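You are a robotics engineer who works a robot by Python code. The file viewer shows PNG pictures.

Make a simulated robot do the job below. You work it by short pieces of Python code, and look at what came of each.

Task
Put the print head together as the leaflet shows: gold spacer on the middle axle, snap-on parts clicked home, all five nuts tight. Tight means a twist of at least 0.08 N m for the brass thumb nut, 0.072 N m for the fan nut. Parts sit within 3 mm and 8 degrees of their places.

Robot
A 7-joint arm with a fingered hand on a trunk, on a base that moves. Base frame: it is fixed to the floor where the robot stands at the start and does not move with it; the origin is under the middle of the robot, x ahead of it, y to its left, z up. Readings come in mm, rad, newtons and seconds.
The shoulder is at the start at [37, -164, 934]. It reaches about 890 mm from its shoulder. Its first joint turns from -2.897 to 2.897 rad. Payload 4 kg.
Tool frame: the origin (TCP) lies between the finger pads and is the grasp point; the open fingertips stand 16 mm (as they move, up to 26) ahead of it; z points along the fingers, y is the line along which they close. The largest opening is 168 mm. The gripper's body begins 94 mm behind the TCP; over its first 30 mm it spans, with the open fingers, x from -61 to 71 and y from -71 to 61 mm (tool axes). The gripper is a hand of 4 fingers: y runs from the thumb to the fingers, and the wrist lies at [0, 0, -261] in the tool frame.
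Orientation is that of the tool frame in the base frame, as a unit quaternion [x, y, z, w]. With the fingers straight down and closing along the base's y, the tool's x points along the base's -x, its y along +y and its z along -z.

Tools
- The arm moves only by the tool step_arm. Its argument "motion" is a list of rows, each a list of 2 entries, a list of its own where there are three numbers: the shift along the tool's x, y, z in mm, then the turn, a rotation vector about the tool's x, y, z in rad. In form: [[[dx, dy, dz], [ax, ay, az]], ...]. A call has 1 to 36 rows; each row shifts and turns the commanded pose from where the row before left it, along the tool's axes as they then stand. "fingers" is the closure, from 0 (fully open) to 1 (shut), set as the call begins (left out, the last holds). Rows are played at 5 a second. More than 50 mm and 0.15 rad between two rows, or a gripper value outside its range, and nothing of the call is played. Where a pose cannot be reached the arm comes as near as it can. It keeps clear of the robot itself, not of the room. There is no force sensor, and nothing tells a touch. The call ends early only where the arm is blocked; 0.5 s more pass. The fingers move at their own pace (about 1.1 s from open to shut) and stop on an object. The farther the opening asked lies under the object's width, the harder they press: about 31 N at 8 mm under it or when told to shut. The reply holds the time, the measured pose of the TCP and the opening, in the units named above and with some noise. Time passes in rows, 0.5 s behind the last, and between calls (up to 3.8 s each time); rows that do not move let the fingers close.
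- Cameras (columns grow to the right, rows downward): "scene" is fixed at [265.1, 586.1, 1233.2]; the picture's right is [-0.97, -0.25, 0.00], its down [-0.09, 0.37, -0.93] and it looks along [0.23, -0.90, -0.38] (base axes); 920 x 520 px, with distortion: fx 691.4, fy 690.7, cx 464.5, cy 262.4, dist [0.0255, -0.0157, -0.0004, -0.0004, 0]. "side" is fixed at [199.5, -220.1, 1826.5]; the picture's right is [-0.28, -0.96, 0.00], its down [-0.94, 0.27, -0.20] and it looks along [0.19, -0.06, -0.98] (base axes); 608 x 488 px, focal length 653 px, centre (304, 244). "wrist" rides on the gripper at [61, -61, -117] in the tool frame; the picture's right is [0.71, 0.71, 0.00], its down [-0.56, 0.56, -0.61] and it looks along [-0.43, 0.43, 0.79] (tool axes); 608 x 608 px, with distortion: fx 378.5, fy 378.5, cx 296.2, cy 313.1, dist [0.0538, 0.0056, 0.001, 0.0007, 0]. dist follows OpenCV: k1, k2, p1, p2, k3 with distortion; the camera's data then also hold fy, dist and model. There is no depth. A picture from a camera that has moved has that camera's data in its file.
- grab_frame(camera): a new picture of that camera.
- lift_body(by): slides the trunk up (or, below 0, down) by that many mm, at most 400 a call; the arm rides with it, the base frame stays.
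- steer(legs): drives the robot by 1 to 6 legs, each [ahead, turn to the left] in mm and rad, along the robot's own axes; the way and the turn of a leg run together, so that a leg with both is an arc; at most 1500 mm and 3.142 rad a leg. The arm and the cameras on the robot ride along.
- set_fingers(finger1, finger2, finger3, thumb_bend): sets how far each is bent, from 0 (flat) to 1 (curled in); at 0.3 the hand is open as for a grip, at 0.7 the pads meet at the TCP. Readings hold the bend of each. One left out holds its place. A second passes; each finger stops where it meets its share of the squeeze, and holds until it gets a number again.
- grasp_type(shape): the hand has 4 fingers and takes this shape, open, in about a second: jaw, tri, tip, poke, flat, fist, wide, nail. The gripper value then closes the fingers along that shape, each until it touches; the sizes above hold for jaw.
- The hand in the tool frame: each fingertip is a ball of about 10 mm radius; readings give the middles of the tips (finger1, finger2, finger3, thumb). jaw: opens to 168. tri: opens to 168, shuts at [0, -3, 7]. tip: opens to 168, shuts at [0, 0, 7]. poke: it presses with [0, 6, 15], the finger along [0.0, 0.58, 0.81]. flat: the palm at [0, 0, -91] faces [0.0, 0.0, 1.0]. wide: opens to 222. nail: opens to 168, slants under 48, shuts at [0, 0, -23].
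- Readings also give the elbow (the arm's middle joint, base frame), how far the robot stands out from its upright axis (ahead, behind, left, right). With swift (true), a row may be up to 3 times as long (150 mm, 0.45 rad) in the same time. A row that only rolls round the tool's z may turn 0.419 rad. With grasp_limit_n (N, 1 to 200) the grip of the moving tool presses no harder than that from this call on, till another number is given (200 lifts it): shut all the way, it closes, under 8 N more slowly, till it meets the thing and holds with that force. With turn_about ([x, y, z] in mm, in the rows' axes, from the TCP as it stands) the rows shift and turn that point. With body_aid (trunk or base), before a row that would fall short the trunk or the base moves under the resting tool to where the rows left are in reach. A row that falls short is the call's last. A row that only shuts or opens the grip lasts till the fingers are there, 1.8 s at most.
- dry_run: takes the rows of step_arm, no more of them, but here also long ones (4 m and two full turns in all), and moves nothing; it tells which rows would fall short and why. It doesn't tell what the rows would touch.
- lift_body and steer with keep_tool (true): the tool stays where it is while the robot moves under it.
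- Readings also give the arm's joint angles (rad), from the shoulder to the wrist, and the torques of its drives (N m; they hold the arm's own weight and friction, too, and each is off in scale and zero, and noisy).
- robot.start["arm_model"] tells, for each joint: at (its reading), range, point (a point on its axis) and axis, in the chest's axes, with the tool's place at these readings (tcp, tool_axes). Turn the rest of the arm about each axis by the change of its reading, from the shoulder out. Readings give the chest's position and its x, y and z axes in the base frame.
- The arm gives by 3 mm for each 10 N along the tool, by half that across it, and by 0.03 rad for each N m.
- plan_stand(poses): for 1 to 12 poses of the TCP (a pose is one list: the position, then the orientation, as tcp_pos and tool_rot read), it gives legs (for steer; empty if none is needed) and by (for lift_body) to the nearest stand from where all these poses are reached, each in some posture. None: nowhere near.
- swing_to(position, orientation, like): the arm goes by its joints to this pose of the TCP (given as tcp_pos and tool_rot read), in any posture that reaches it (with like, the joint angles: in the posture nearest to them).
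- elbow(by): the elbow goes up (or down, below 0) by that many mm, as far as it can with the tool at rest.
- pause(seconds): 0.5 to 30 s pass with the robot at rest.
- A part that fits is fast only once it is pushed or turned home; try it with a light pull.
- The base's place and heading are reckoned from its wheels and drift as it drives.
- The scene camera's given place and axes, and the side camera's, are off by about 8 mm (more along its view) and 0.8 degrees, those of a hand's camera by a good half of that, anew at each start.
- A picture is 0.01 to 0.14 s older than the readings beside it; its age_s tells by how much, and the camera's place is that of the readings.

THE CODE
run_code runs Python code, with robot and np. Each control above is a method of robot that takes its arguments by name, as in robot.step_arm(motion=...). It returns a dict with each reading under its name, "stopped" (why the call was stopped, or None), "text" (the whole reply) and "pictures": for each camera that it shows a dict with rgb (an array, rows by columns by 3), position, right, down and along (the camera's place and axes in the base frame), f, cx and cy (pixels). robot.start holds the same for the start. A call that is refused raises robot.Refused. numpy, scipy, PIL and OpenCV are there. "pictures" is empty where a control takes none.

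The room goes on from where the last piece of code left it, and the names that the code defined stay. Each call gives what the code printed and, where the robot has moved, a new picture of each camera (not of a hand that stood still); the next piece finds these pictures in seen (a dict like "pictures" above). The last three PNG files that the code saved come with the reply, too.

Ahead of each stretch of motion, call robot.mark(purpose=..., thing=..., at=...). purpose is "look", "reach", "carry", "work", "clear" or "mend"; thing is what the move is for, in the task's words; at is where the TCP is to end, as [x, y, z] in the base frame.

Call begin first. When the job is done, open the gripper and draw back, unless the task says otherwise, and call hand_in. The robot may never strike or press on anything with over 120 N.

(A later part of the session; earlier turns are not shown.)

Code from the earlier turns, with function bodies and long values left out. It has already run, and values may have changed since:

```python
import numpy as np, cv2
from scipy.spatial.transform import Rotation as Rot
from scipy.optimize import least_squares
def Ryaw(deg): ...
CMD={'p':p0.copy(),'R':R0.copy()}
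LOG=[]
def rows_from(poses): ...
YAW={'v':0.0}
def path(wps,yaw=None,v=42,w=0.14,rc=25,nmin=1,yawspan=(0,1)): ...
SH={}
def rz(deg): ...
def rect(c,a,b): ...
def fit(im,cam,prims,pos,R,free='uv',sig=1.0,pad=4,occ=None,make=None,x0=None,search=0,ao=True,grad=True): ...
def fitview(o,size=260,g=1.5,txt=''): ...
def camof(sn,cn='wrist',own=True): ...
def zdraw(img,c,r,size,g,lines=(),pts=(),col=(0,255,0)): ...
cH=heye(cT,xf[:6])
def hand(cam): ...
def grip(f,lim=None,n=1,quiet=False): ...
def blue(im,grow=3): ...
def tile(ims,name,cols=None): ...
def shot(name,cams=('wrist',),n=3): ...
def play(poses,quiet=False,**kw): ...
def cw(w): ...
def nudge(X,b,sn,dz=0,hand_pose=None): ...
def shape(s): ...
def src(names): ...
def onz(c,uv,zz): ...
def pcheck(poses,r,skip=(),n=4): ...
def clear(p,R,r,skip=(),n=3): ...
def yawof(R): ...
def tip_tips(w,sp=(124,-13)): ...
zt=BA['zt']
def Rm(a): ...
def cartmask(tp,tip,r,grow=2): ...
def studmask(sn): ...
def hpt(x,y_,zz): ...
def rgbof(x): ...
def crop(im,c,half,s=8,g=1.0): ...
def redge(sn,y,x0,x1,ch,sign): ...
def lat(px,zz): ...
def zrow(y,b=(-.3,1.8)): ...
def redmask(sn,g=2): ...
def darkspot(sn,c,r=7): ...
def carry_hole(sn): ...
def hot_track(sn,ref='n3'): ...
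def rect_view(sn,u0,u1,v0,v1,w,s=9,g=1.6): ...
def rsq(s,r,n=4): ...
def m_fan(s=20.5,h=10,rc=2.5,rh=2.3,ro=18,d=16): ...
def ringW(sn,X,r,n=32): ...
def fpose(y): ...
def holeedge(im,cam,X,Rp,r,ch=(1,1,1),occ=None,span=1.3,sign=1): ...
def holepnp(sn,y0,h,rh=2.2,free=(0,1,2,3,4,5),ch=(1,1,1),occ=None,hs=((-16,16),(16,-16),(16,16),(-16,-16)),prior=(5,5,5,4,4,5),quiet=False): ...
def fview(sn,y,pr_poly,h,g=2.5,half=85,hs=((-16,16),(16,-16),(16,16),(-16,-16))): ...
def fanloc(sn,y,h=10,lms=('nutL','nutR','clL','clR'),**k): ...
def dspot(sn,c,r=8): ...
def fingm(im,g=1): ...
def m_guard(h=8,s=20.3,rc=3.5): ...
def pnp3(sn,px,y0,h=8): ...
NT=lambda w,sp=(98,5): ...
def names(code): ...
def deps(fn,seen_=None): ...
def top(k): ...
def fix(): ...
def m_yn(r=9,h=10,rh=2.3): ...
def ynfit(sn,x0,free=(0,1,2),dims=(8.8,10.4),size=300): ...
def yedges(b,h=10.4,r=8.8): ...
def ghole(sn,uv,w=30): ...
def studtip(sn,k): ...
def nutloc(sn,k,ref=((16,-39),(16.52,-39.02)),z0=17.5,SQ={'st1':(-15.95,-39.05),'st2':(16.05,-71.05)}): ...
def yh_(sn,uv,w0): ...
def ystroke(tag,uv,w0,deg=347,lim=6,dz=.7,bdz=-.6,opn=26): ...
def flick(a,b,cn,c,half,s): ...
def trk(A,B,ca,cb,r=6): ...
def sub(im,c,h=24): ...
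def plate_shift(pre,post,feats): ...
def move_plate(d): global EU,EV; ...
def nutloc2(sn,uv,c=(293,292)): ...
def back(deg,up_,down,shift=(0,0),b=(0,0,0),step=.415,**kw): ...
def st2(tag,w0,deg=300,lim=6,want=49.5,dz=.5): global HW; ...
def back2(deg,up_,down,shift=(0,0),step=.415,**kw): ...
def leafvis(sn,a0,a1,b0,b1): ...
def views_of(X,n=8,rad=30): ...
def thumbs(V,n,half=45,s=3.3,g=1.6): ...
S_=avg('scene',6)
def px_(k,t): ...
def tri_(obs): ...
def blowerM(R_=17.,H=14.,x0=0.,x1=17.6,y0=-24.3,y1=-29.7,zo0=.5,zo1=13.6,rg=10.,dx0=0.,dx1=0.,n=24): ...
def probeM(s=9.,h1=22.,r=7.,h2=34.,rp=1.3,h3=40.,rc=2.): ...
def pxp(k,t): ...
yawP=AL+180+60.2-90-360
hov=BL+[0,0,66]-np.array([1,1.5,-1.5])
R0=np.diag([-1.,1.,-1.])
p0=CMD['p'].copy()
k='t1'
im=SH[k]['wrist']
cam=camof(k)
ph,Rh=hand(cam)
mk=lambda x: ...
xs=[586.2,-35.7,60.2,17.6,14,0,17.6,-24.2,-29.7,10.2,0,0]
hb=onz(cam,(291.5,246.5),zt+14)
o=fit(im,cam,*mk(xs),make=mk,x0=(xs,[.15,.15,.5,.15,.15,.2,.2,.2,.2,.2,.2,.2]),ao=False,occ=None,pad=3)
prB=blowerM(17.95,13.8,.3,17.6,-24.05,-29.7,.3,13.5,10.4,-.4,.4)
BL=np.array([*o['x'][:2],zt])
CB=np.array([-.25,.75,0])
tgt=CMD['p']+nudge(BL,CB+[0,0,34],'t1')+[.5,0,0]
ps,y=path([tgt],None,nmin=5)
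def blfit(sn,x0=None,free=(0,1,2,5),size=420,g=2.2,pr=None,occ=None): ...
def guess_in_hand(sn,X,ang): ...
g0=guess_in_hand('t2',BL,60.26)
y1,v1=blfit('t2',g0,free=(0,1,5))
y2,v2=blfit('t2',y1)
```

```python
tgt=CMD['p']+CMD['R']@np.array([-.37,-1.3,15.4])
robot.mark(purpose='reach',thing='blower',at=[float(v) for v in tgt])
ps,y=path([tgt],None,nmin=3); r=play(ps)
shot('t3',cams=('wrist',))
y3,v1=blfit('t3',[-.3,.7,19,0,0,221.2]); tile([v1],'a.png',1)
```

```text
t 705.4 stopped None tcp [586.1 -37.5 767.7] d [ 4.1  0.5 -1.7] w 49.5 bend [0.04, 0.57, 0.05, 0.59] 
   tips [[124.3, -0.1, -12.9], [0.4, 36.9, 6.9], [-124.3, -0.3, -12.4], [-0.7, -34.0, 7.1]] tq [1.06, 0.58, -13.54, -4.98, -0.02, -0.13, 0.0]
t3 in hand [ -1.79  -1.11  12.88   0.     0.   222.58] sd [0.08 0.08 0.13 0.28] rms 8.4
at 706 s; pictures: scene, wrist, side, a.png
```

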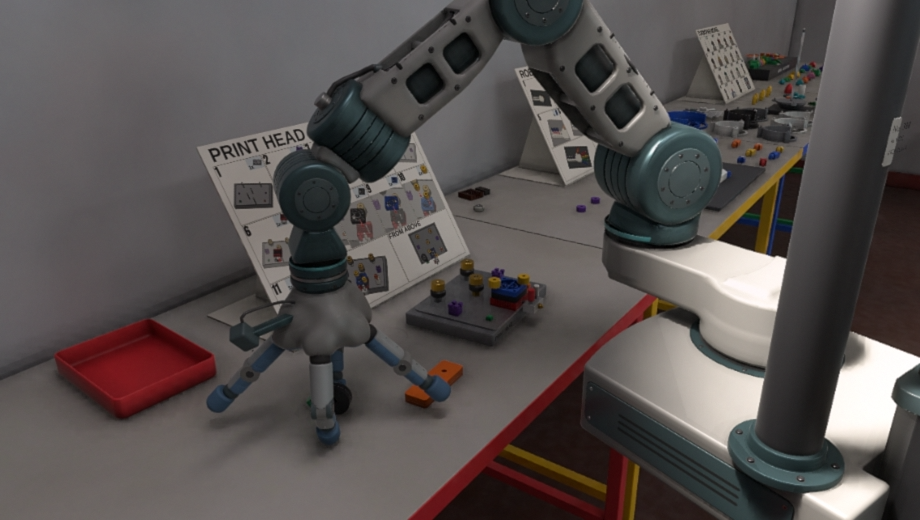

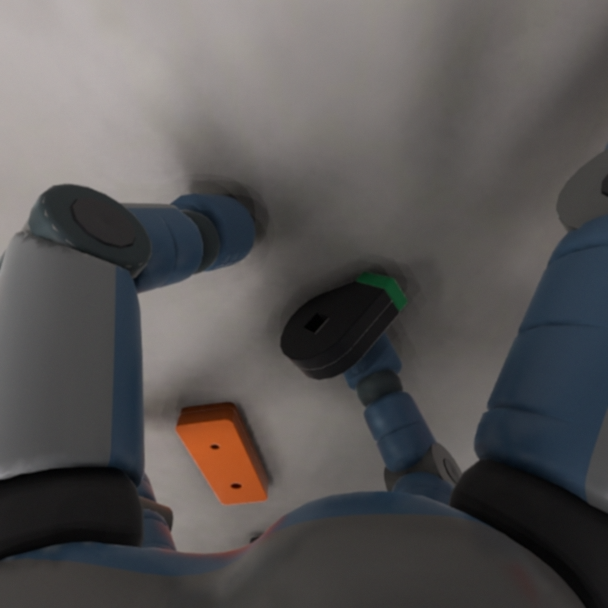

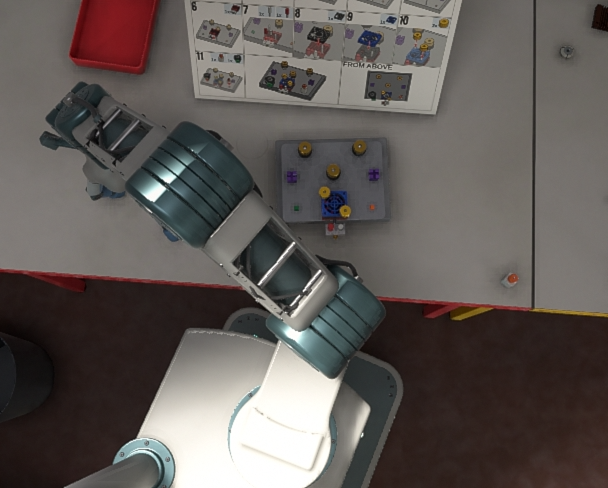

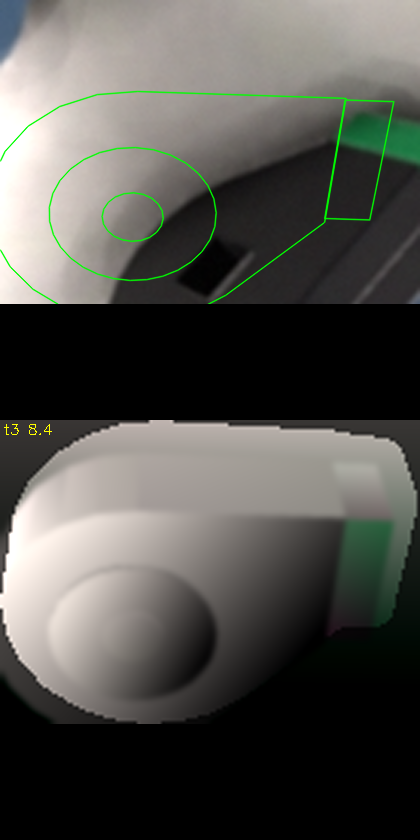

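```python
shot('t3b',cams=('wrist','scene','side'),n=4)
im=SH['t3b']['wrist']
cs=camof('start','scene'); q=cs.proj(np.array([[586,-37,zt+15]]))[0]
tile([crop(im['f32'],(345,335),85,5.5,2.6),crop(SH['t3b']['scene']['f32'],q,46.75,10,2.2)],'a.png',2)
print(np.abs(SH['t3b']['wrist']['f32']-SH['t3']['wrist']['f32'])[260:400,270:420].mean())
tile([crop(SH['t2']['wrist']['f32'],(300,290),130,3.5,2.2),crop(SH['t3']['wrist']['f32'],(300,290),130,3.5,2.2)],'b.png',2)
for l in LOG[-3:]: print({k:v for k,v in l['r'].items() if k in ('time_s','grip_width','fingertips','joint torques','bend')})
print(LOG[-1]['r']['text'])
```

```text
0.5492342
{'time_s': 702.5, 'grip_width': 166.4, 'bend': [0.13, 0.31, 0.08, 0.3], 'fingertips': [[114.5, 0.3, -5.9], [-0.3, 91.0, 6.9], [-120.4, 0.3, -9.3], [-0.1, -92.5, 7.5]], 'joint torques': [0.67, -0.01, -13.17, -5.46, -0.02, -0.09, -0.01]}
{'time_s': 704.0, 'grip_width': 73.5, 'bend': [0.05, 0.51, 0.04, 0.54], 'fingertips': [[124.3, -0.1, -12.9], [-0.4, 49.5, 7.2], [-124.0, 0.1, -13.5], [0.7, -44.8, 6.5]], 'joint torques': [0.9, -0.19, -13.62, -4.96, 0.05, -0.09, 0.0]}
{'time_s': 705.4, 'grip_width': 49.5, 'bend': [0.04, 0.57, 0.05, 0.59], 'fingertips': [[124.3, -0.1, -12.9], [0.4, 36.9, 6.9], [-124.3, -0.3, -12.4], [-0.7, -34.0, 7.1]], 'joint torques': [1.06, 0.58, -13.54, -4.98, -0.02, -0.13, 0.0]}
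time_s: 705.4
tcp_pos: [586.1, -37.5, 767.7]
tool_rot: [0.987, 0.163, 0.0, 0.002]
grip_width: 49.5
shape: tip
bend: [0.04, 0.57, 0.05, 0.59]
fingertips: [[124.3, -0.1, -12.9], [0.4, 36.9, 6.9], [-124.3, -0.3, -12.4], [-0.7, -34.0, 7.1]]
joint angles: [-0.04, -1.243, 0.6, 1.77, 0.005, 0.771, 1.834]
joint torques: [1.06, 0.58, -13.54, -4.98, -0.02, -0.13, 0.0]
elbow: [400.4, -163.1, 1209.3]
joints allow a turn about the tool's z of: [1.222, -4.712]
trunk travel left (down, up): [-497.0, 93.0]
robot x, y, heading: [74.2, -128.3, -0.684]
stands out: [422.0, 259.0, 515.0, 267.0]
chest position: [73.0, -125.4, 1012.9]
chest axes: [[0.7733, -0.634, 0.0], [0.634, 0.7733, -0.0004], [0.0003, 0.0003, 1.0]]
at 706 s; pictures: a.png, b.png
```

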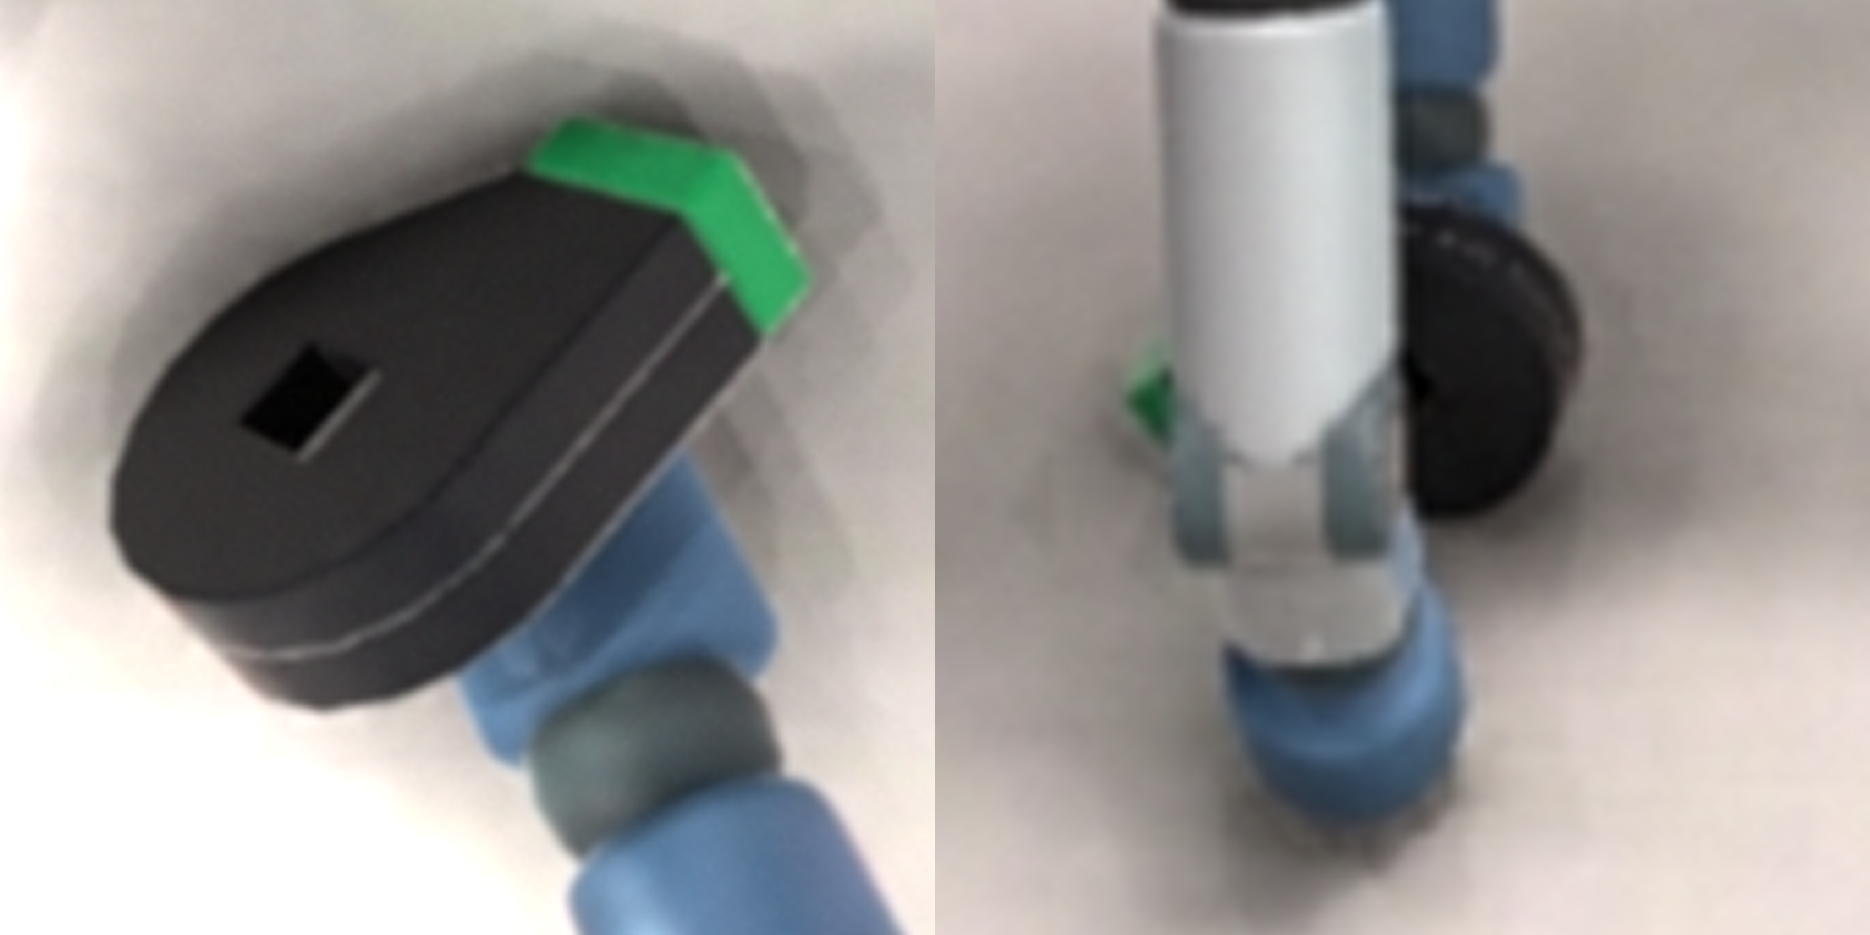

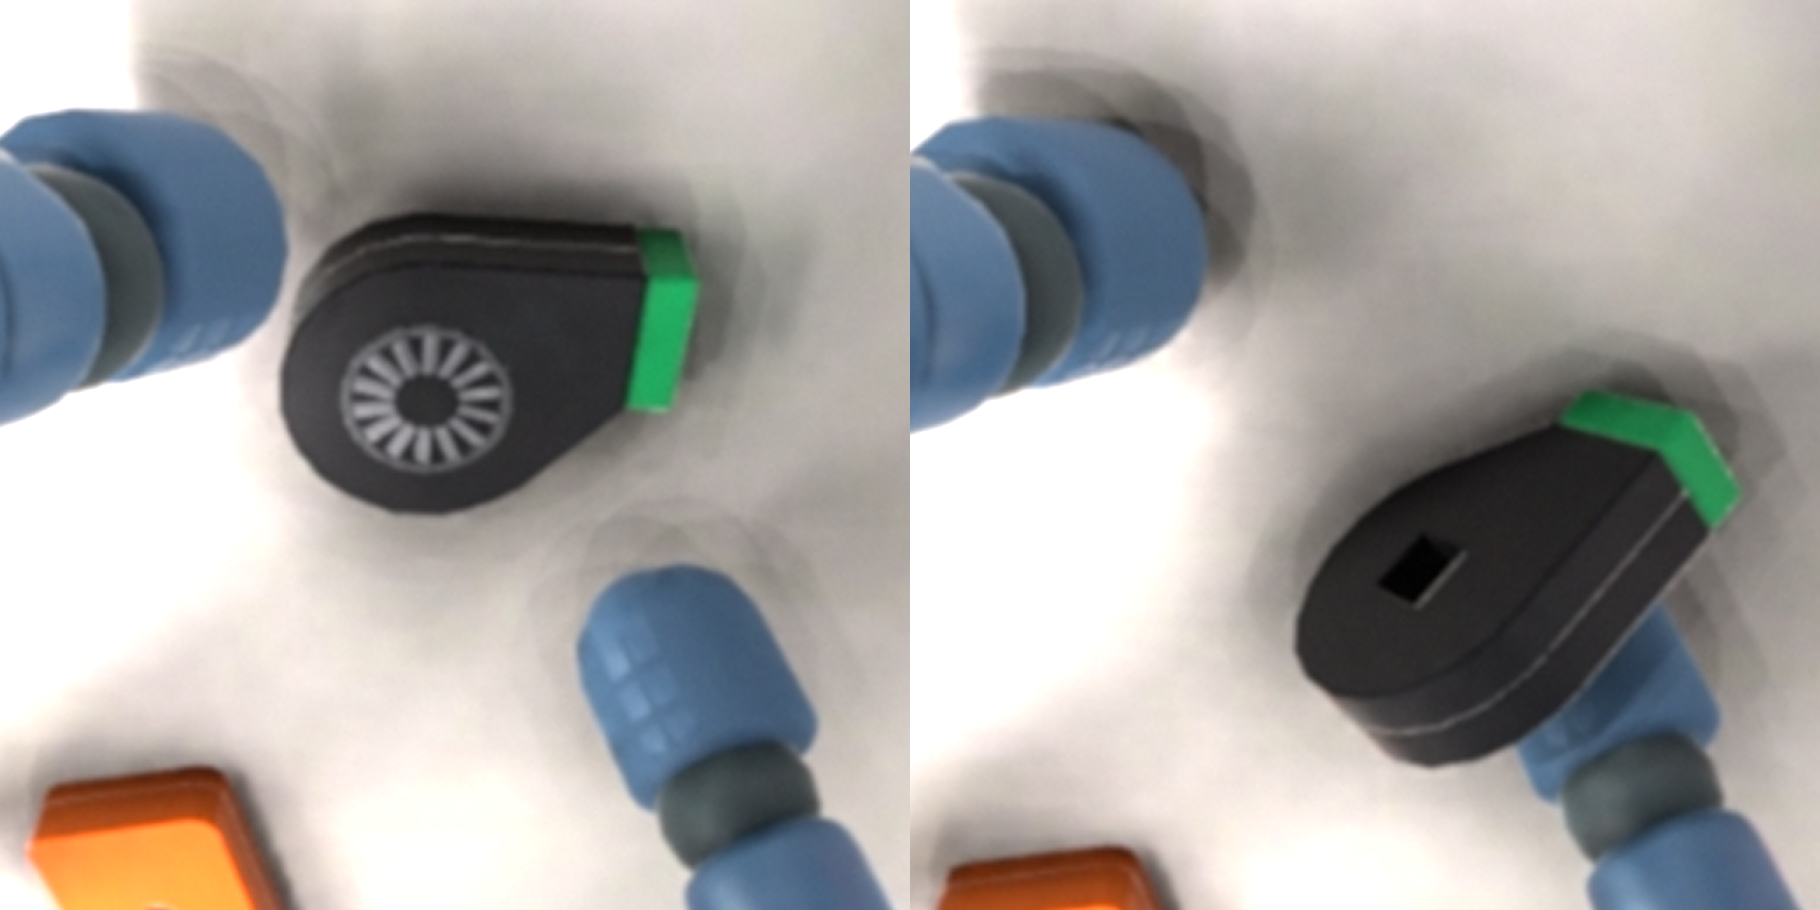

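```python
P3=np.array([[0,-24,0],[.3,-29.7,.3],[17.6,-29.7,.3],[18,-24,0],[17.6,-29.7,13.5],[18,-24,13.8],[3.8,-3.8,0],[-3.8,-3.8,0],[-3.8,3.8,0],[3.8,3.8,0]])
Q2=np.array([(527,168),(572,120),(728,152),(682,213),(808,278),(764,335),(380,375),(313,343),(241,420),(303,458)])/5.5+[260,250]
best=None
for s_ in range(30):
    rv=Rot.random(random_state=s_).as_rotvec()
    f=lambda x:(cH.proj(P3@Rot.from_rotvec(x[3:]).as_matrix().T+x[:3])-Q2).ravel()
    o_=least_squares(f,np.r_[0,10,0,rv])
    if best is None or o_.cost<best.cost: best=o_
xb=best.x; Rb=Rot.from_rotvec(xb[3:]).as_matrix(); print(xb[:3],np.sqrt(2*best.cost/20)); print(Rb.round(3))
prB2=[prB[0],prB[1]]
def mk_(x): return prB2,x[:3],Rot.from_rotvec(np.radians(x[3:6])).as_matrix()@Rb
xs=[*xb[:3],0,0,0]
o=fit(im,cH,*mk_(xs),make=mk_,x0=(xs,[.12,.12,.2,.4,.4,.4]),ao=False,occ=None,pad=2); print(o['x'],o['rms'])
_,tb,Rb2=mk_(o['x']); print(Rb2.round(3))
Vx=np.vstack([np.c_[q['poly'],np.full(len(q['poly']),zz)] for q in prB2 for zz in (q['z0'],q['z1'])])
for nm,(t_,R_) in {'pnp':(xb[:3],Rb),'fit':(tb,Rb2)}.items():
    W_=Vx@R_.T+t_; j=np.argsort(-W_[:,2])[:8]; print(nm,'lowest',[(Vx[i].round(1).tolist(),W_[i,2].round(1)) for i in j]); print(' y range',W_[:,1].min(),W_[:,1].max(),'x',W_[:,0].min(),W_[:,0].max(),'z',W_[:,2].min())
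    print(' finger2 centre in part frame',((np.array([.4,36.9,6.9])+CB-t_)@R_).round(1))
tile([fitview(o,600,2.5,'t3')],'a.png',1)
```

```text
[-2.15 14.67  2.63] 0.821893346681564
[[ 0.58 -0.8  -0.18]
 [ 0.12 -0.14  0.98]
 [-0.81 -0.59  0.01]]
[-2.04 16.21  3.78  7.27 -4.55  5.94] 6.298951201225671
[[ 0.62 -0.73 -0.29]
 [ 0.28 -0.14  0.95]
 [-0.74 -0.67  0.11]]
pnp lowest [([-15.5, -9.0, 13.8], np.float64(20.6)), ([-12.7, -12.7, 13.8], np.float64(20.5)), ([-15.5, -9.0, 0.0], np.float64(20.5)), ([-12.7, -12.7, 0.0], np.float64(20.4)), ([0.3, -29.7, 13.5], np.float64(20.0)), ([0.3, -29.7, 0.3], np.float64(19.9)), ([-17.3, -4.6, 13.8], np.float64(19.5)), ([-17.3, -4.6, 0.0], np.float64(19.4))]
 y range 11.39149072435538 34.21778969473042 x -22.23575753679259 31.579439308261428 z -15.216270030187916
 finger2 centre in part frame [ 0.5 -7.6 22.2]
fit lowest [([0.3, -29.7, 13.5], np.float64(24.9)), ([0.3, -29.7, 0.3], np.float64(23.4)), ([-12.7, -12.7, 13.8], np.float64(23.1)), ([-15.5, -9.0, 13.8], np.float64(22.8)), ([-12.7, -12.7, 0.0], np.float64(21.6)), ([-0.1, -24.0, 13.8], np.float64(21.5)), ([-15.5, -9.0, 0.0], np.float64(21.2)), ([-17.3, -4.6, 13.8], np.float64(21.2))]
 y range 10.652183353665677 38.12617594122508 x -23.147748819332502 30.464223246206828 z -14.036802555155827
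 finger2 centre in part frame [ 5.  -6.7 20.1]
at 706 s; pictures: a.png
```

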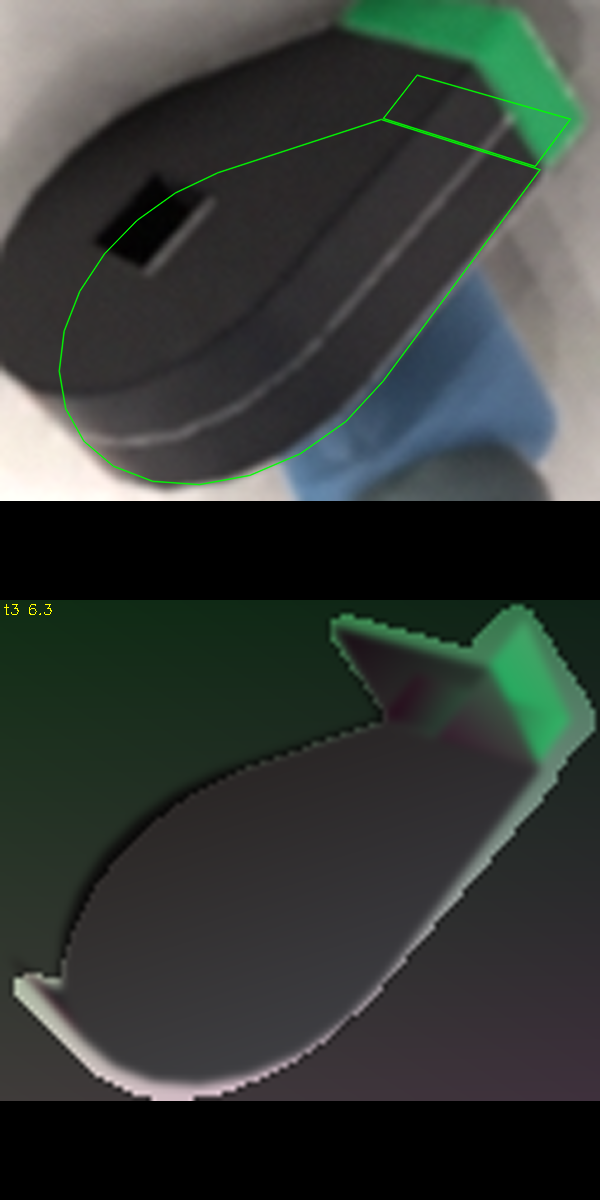

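```python
for l in LOG[-4:]:
    r=l['r']; print(r['time_s'],r['joint angles'],r['chest position'],r['elbow'],r['tcp_pos'],np.round(l['cmd'][0],1),r['tool_rot'])
print(rows_from)
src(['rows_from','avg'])
ph,Rh=hand(camof('t3')); print('table in hand',ph[2]-zt)
# holder as a check of the hand's true shift between t2 and t3
print({k:SH['t2']['wrist'].get(k) for k in SH['t2']['wrist'] if k not in ('rgb','f32','raw')})
```

```text
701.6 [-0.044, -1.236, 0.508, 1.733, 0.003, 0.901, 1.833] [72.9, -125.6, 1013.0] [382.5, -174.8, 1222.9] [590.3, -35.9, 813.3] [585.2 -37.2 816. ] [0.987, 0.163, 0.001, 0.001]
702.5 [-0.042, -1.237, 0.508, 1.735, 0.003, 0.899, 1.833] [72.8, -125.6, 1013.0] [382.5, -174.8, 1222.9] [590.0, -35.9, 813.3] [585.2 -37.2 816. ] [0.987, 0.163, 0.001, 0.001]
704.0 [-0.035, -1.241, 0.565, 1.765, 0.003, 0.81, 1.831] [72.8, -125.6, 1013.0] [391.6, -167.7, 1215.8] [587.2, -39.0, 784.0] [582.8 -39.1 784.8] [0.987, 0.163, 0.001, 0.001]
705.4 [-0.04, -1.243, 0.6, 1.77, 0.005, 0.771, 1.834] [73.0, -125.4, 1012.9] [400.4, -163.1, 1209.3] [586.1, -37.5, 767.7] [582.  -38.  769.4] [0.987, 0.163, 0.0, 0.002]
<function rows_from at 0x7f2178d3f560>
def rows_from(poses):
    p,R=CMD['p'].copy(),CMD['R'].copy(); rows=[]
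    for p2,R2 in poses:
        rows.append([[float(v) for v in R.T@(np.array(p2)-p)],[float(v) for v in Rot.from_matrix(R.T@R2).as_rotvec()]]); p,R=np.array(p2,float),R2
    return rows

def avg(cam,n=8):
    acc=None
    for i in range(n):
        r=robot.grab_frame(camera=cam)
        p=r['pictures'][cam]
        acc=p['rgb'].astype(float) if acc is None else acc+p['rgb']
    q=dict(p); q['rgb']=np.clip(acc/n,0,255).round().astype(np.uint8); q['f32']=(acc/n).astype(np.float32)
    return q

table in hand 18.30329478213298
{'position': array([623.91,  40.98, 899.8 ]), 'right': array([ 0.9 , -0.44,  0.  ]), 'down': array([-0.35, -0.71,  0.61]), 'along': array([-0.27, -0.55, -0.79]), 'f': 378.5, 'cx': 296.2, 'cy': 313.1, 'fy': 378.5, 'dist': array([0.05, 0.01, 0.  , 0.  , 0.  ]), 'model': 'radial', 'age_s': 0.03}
at 706 s; pictures: none, as the robot has not moved
```

```python
def outline(t_,R_,cam,toW=None):
    L=[]
    for q_ in prB2:
        for zz in (q_['z0'],q_['z1']):
            X=np.c_[q_['poly'],np.full(len(q_['poly']),zz)]@R_.T+t_
            if toW is not None: X=X@toW[1].T+toW[0]
            L.append(cam.proj(np.vstack([X,X[:1]])))
    sq=np.c_[rect((0,0),3.8,3.8),np.zeros(4)]@R_.T+t_
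    if toW is not None: sq=sq@toW[1].T+toW[0]
    L.append(cam.proj(np.vstack([sq,sq[:1]])))
    return L
qs=cs.proj(np.array([[586,-37,zt+15]]))[0]
A_=zdraw(SH['t3b']['wrist']['rgb'],np.array([345,335]),85,800,2.6,outline(xb[:3],Rb,cH))
B_=zdraw(SH['t3b']['scene']['rgb'],np.round(qs).astype(int),40,800,2.0,outline(xb[:3],Rb,cs,(ph,Rh)))
tile([A_,B_],'a.png',2)
# flat blower before, in the scene camera, as a check of that camera
k0=[k for k in SH if 'scene' in SH[k]]; print(k0[-5:])
C_=zdraw(S_['rgb'],np.round(qs).astype(int),40,800,2.0,outline(BL,rz(60.26),cs)); tile([C_],'b.png',1)
```

```text
['r13', 'r14', 's1', 's8', 't3b']
at 706 s; pictures: a.png, b.png
```

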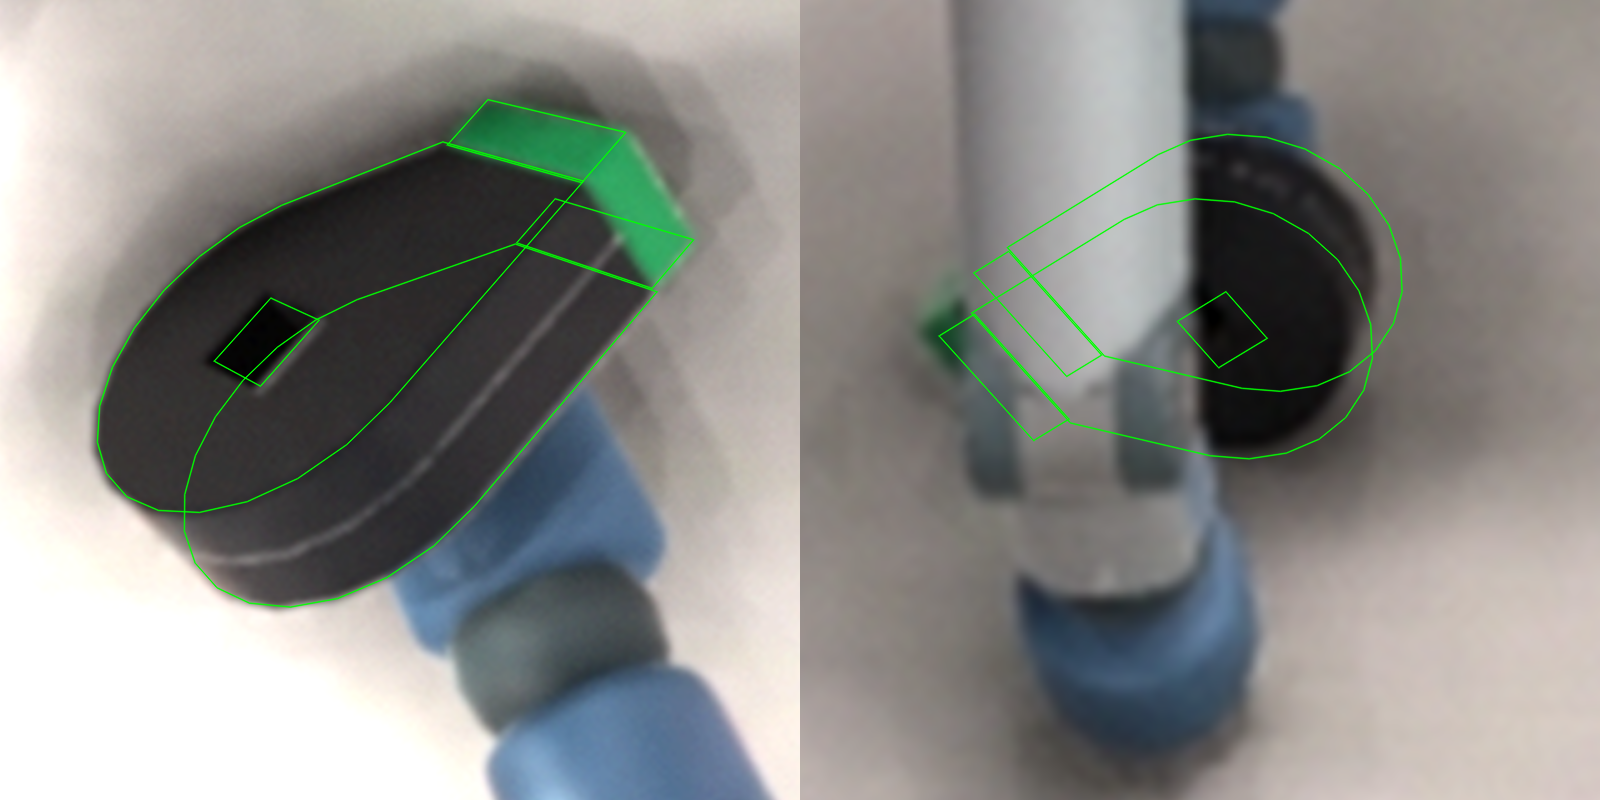

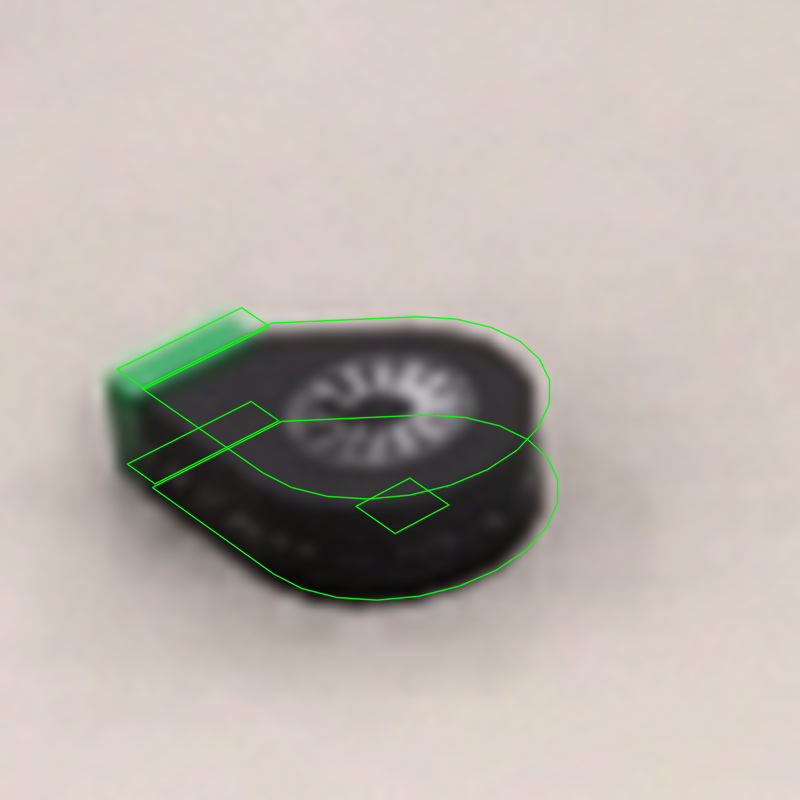

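```python
def ball(c,r=10):
    c=np.array(c,float); d=c-cH.t; d/=np.linalg.norm(d); a=np.cross(d,[0,0,1]); a/=np.linalg.norm(a); b=np.cross(d,a); t=np.linspace(0,2*np.pi,40)
    return cH.proj(c+r*(np.cos(t)[:,None]*a+np.sin(t)[:,None]*b))
L1=[ball(np.array(c)+CB) for c in ([.4,36.9,6.9],[-.7,-34,7.1])]; L2=[ball(np.array(c)+CB) for c in ([-.4,49.5,7.2],[.7,-44.8,6.5])]
A_=zdraw(SH['t2']['wrist']['rgb'],np.array([295,290]),130,800,2.2,L1+L2); B_=zdraw(SH['t3b']['wrist']['rgb'],np.array([295,290]),130,800,2.2,L1)
tile([A_,B_],'a.png',2)
```

```text
at 706 s; pictures: a.png
```

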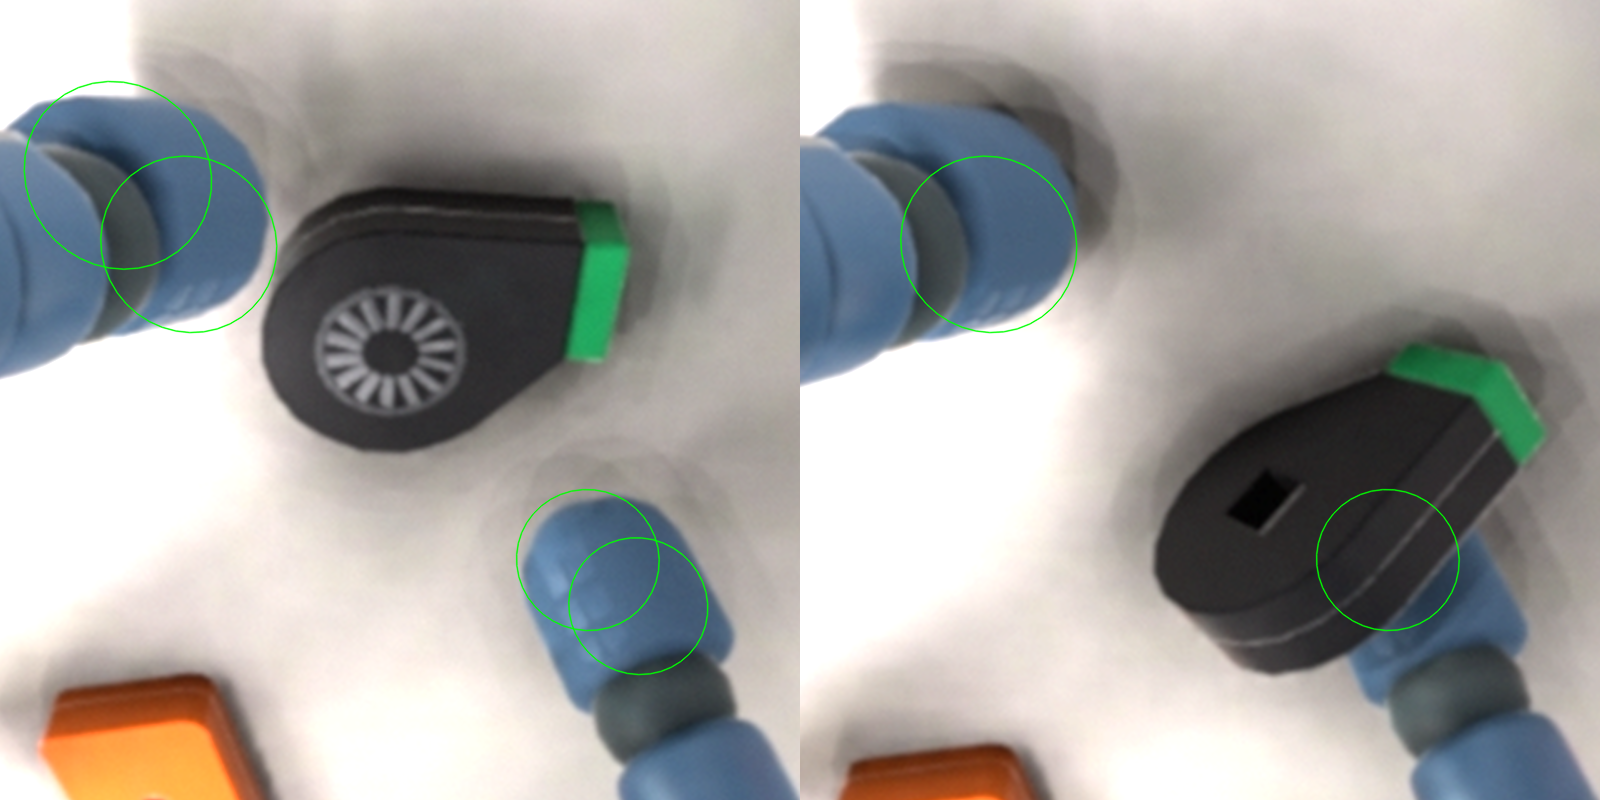

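```python
nB=np.array([-.18,.98,0]); pa=CMD['p'].copy(); Ra=CMD['R'].copy()
steps=[nB*2+[0,0,-3],nB*2.5+[0,0,-10],nB*2.5+[0,0,-15]]+[nB*(2.5-a)+[0,0,-15-a*.33] for a in (2.5,5.5,8.5,11.5,14.5,16.5)]
ps=[(pa+Ra@s_,Ra) for s_ in steps]
robot.mark(purpose='mend',thing='blower',at=[float(v) for v in ps[-1][0]])
r=play(ps)
shot('t4',cams=('wrist',))
```

```text
t 707.7 stopped None tcp [582.8 -24.3 788.7] d [ 2.9 -0.1 -1.2] w 47.8 bend [0.04, 0.58, 0.05, 0.59] 
   tips [[124.3, -0.1, -12.9], [0.1, 34.6, 5.9], [-124.3, -0.3, -12.4], [-0.7, -34.0, 7.1]] tq [0.39, -0.06, -13.48, -5.31, 0.0, -0.06, -0.01]
at 708 s; pictures: scene, wrist, side
```

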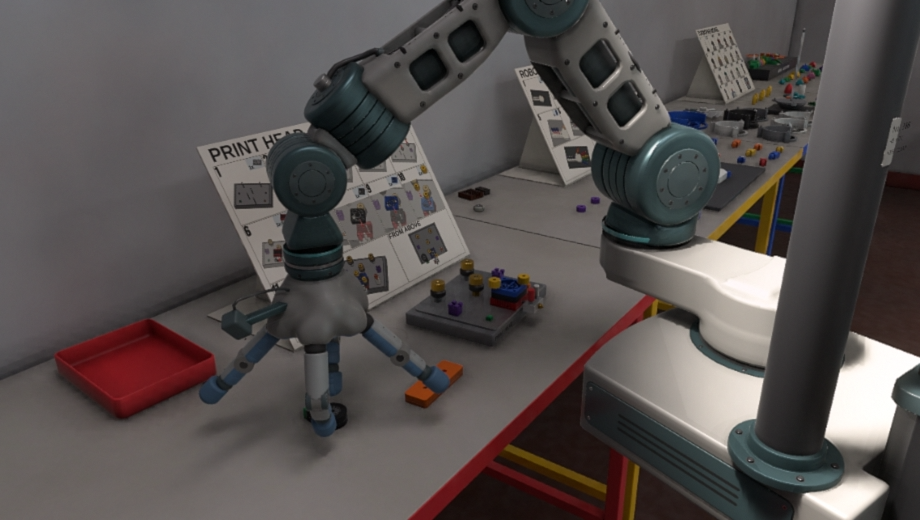

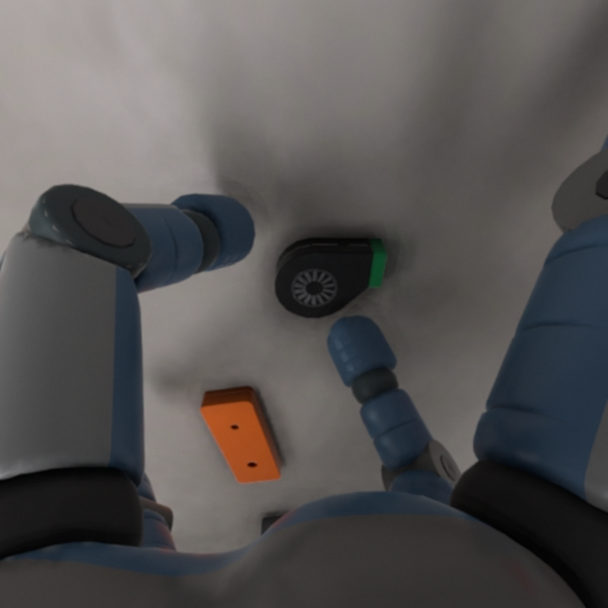

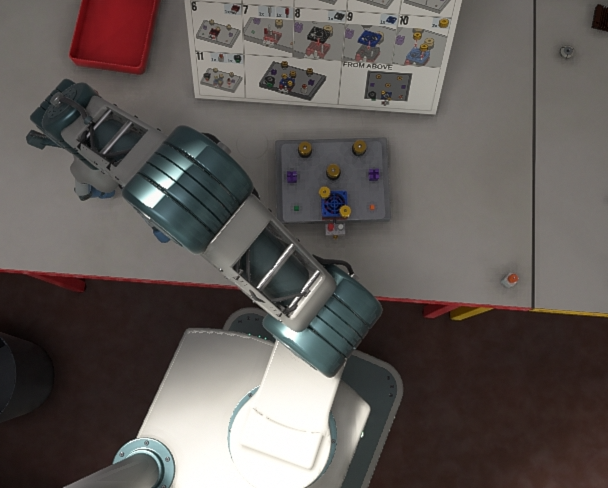

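```python
ph,Rh=hand(camof('t4')); hb=onz(camof('t4'),(314,288),zt+14); g0=np.r_[(np.r_[hb[:2],zt]-ph)@Rh,0,0,223]
y4,v1=blfit('t4',g0); tile([v1],'a.png',1)
print('table z by readings',ph[2]-zt)
```

```text
t4 in hand [ -0.8   13.25  38.83   0.     0.   224.79] sd [0.04 0.04 0.07 0.12] rms 4.9
table z by readings 39.19211159727183
at 708 s; pictures: a.png
```

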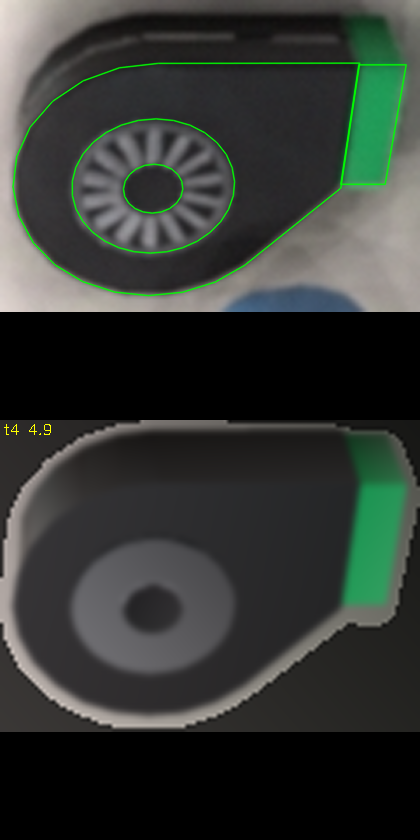

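```python
pa=CMD['p'].copy(); Ra=CMD['R'].copy()
d_=y4[:3]-CB-[0,0,19.6]
w1=pa+Ra@np.array([d_[0],d_[1],1.]); w2=pa+Ra@d_
ps,y=path([w1,w2],YAW['v']+3.8,v=5,rc=5,yawspan=(0,.4))
print(len(ps),pcheck(ps,tip_tips(68),skip=('blower',)))
robot.mark(purpose='reach',thing='blower',at=[float(v) for v in w2])
r=play(ps,fingers=cw(68)); YAW['v']=y
shot('t5',cams=('wrist',))
y5,v1=blfit('t5',[-.3,.7,19.5,0,0,221]); tile([v1],'a.png',1)
```

```text
8 [(19.6, 'holder'), (115.9, 'leaflet'), (147.8, 'jig'), (307.4, 'wall')]
t 709.5 stopped None tcp [585.6 -37.1 768.8] d [ 2.1 -0.9 -1.9] w 66.6 bend [0.04, 0.54, 0.05, 0.54] 
   tips [[124.3, -0.1, -12.9], [0.1, 44.8, 6.6], [-124.3, -0.3, -12.4], [-0.6, -43.0, 6.6]] tq [1.04, -0.5, -13.74, -4.66, 0.07, -0.16, 0.01]
t5 in hand [ -0.25   0.38  19.73   0.     0.   220.16] sd [0.04 0.03 0.05 0.11] rms 5.9
at 710 s; pictures: scene, wrist, side, a.png
```

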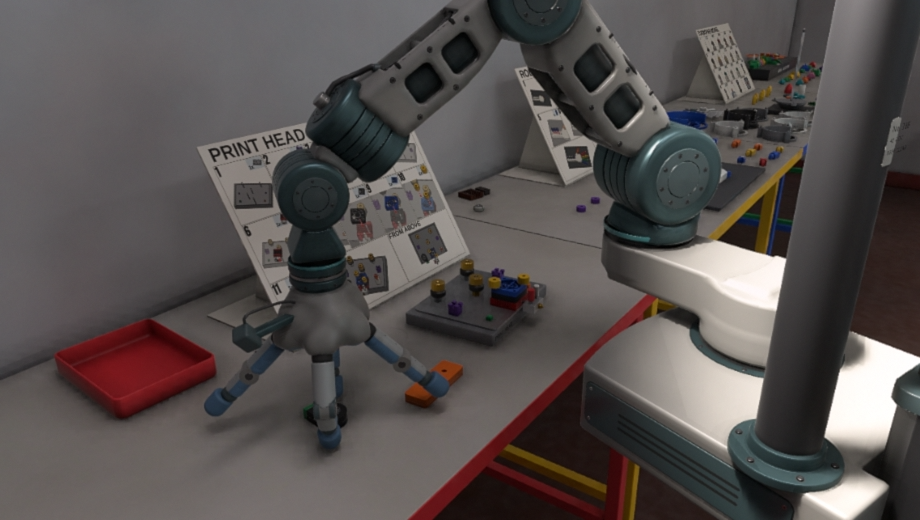

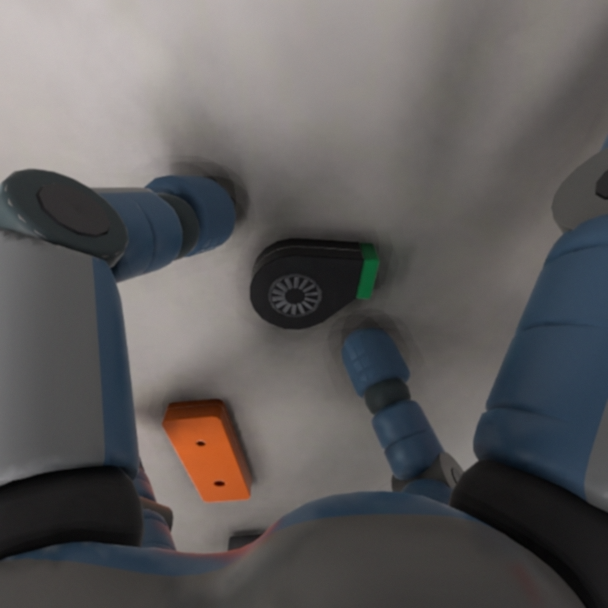

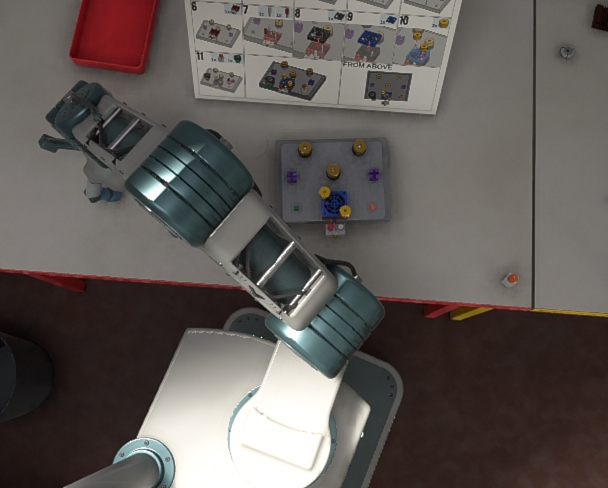

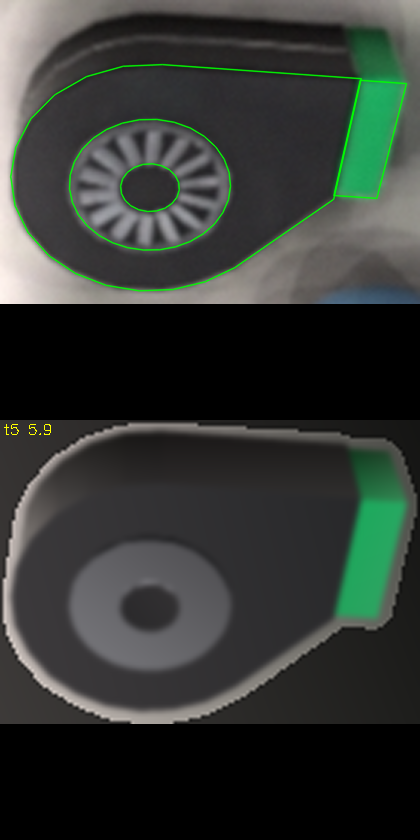

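```python
p1=CMD['p']+[0,0,-1.1]
robot.mark(purpose='reach',thing='blower',at=[float(v) for v in p1])
r=play([(p1,CMD['R'])]*4,fingers=1.0,grasp_limit_n=5)
shot('t6',cams=('wrist',))
y6,v1=blfit('t6',[-.3,.7,18.8,0,0,220.2]); tile([v1],'a.png',1)
```

```text
t 710.8 stopped None tcp [585.5 -36.8 768.3] d [ 2.  -0.6 -1.3] w 32.3 bend [0.04, 0.61, 0.05, 0.64] 
   tips [[124.3, -0.1, -12.9], [-0.2, 29.1, 6.6], [-124.3, -0.3, -12.4], [-0.4, -24.0, 6.0]] tq [0.99, 0.41, -12.85, -4.54, 0.23, 0.02, 0.01]
t6 in hand [  0.32   2.27  17.82   0.     0.   220.53] sd [0.06 0.06 0.09 0.19] rms 7.5
at 711 s; pictures: scene, wrist, side, a.png
```

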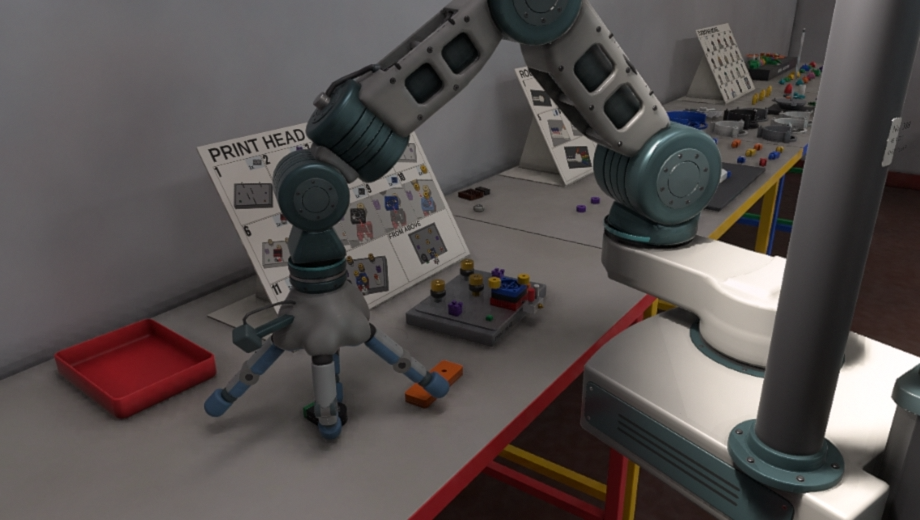

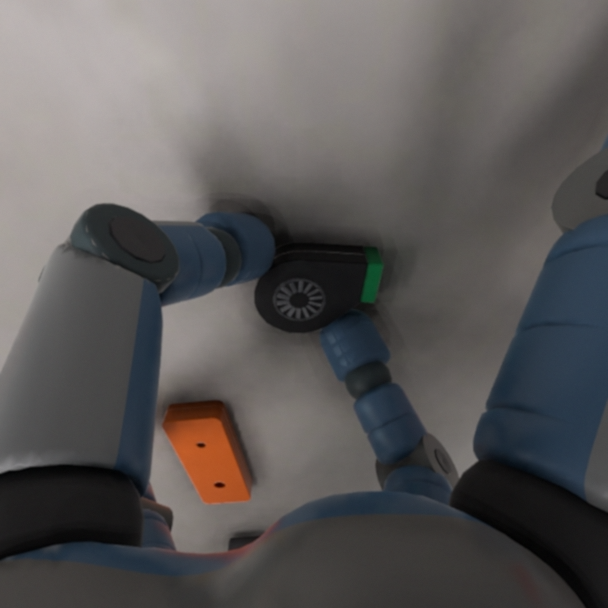

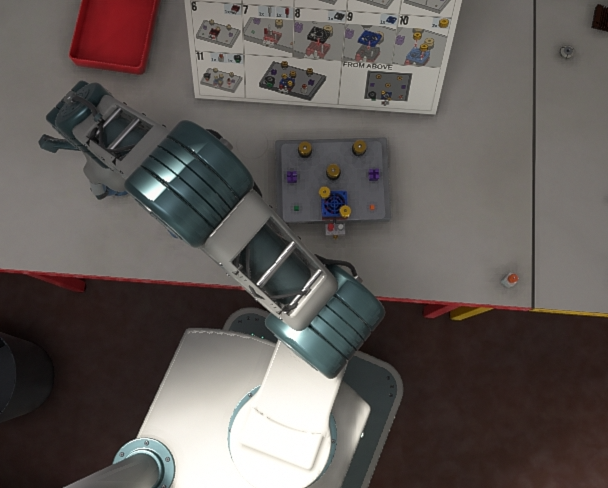

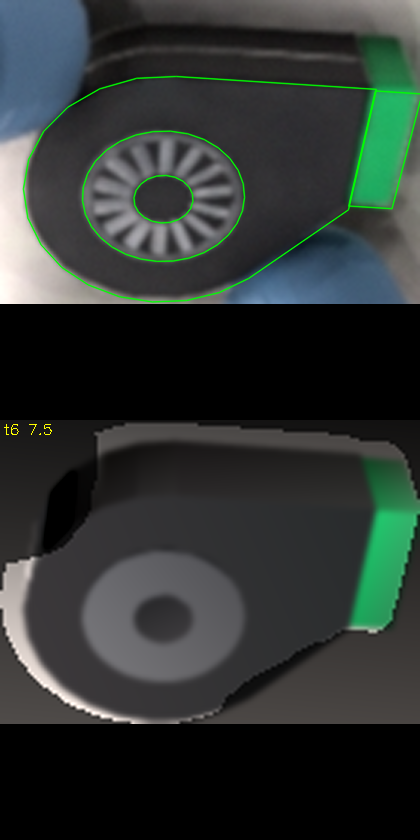

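```python
pa=CMD['p'].copy(); Ra=CMD['R'].copy()
print(clear(pa+[2,1,7],Ra,tip_tips(33,(97,5)),skip=('blower',)))
robot.mark(purpose='carry',thing='blower',at=[float(v) for v in pa+[0,0,9]])
r=play([(pa+[0,0,3],Ra),(pa+[0,0,9],Ra)])
r=grip(1.0,lim=24,n=2)
shot('t7',cams=('wrist',),n=4)
oc=blue(SH['t7']['wrist'],4)
y7,v1=blfit('t7',y6,occ=oc); y7b,v2=blfit('t7',y7,free=(0,1,2,3,4,5),occ=oc); tile([v1,v2],'a.png',2)
```

```text
[(5.3, 'holder'), (125.0, 'leaflet'), (162.7, 'jig')]
t 711.7 stopped None tcp [587.6 -36.8 776.5] d [ 4.1 -0.6 -2.1] w 29.6 bend [0.16, 0.61, 0.15, 0.64] 
   tips [[111.5, 0.3, -3.6], [0.2, 28.1, 7.2], [-112.4, -0.1, -2.8], [-0.1, -22.0, 7.5]] tq [0.69, 0.35, -13.75, -5.35, 0.04, -0.02, -0.03]
t 712.6 stopped None tcp [587.7 -36.8 776.5] d [ 4.2 -0.6 -2.1] w 30.0 bend [0.26, 0.61, 0.21, 0.64] 
   tips [[98.8, 0.1, 3.9], [-0.2, 26.7, 6.5], [-104.3, 0.2, 2.9], [0.2, -20.3, 5.7]] tq [0.64, 0.09, -13.52, -5.11, 0.01, -0.13, 0.0]
t7 in hand [  0.59   3.18  17.33   0.     0.   220.53] sd [0.03 0.04 0.06 0.18] rms 6.9
t7 in hand [  0.64   3.2   17.57   0.84   0.86 221.88] sd [0.04 0.05 0.06 0.2  0.21 0.12] rms 6.8
at 713 s; pictures: scene, wrist, side, a.png
```

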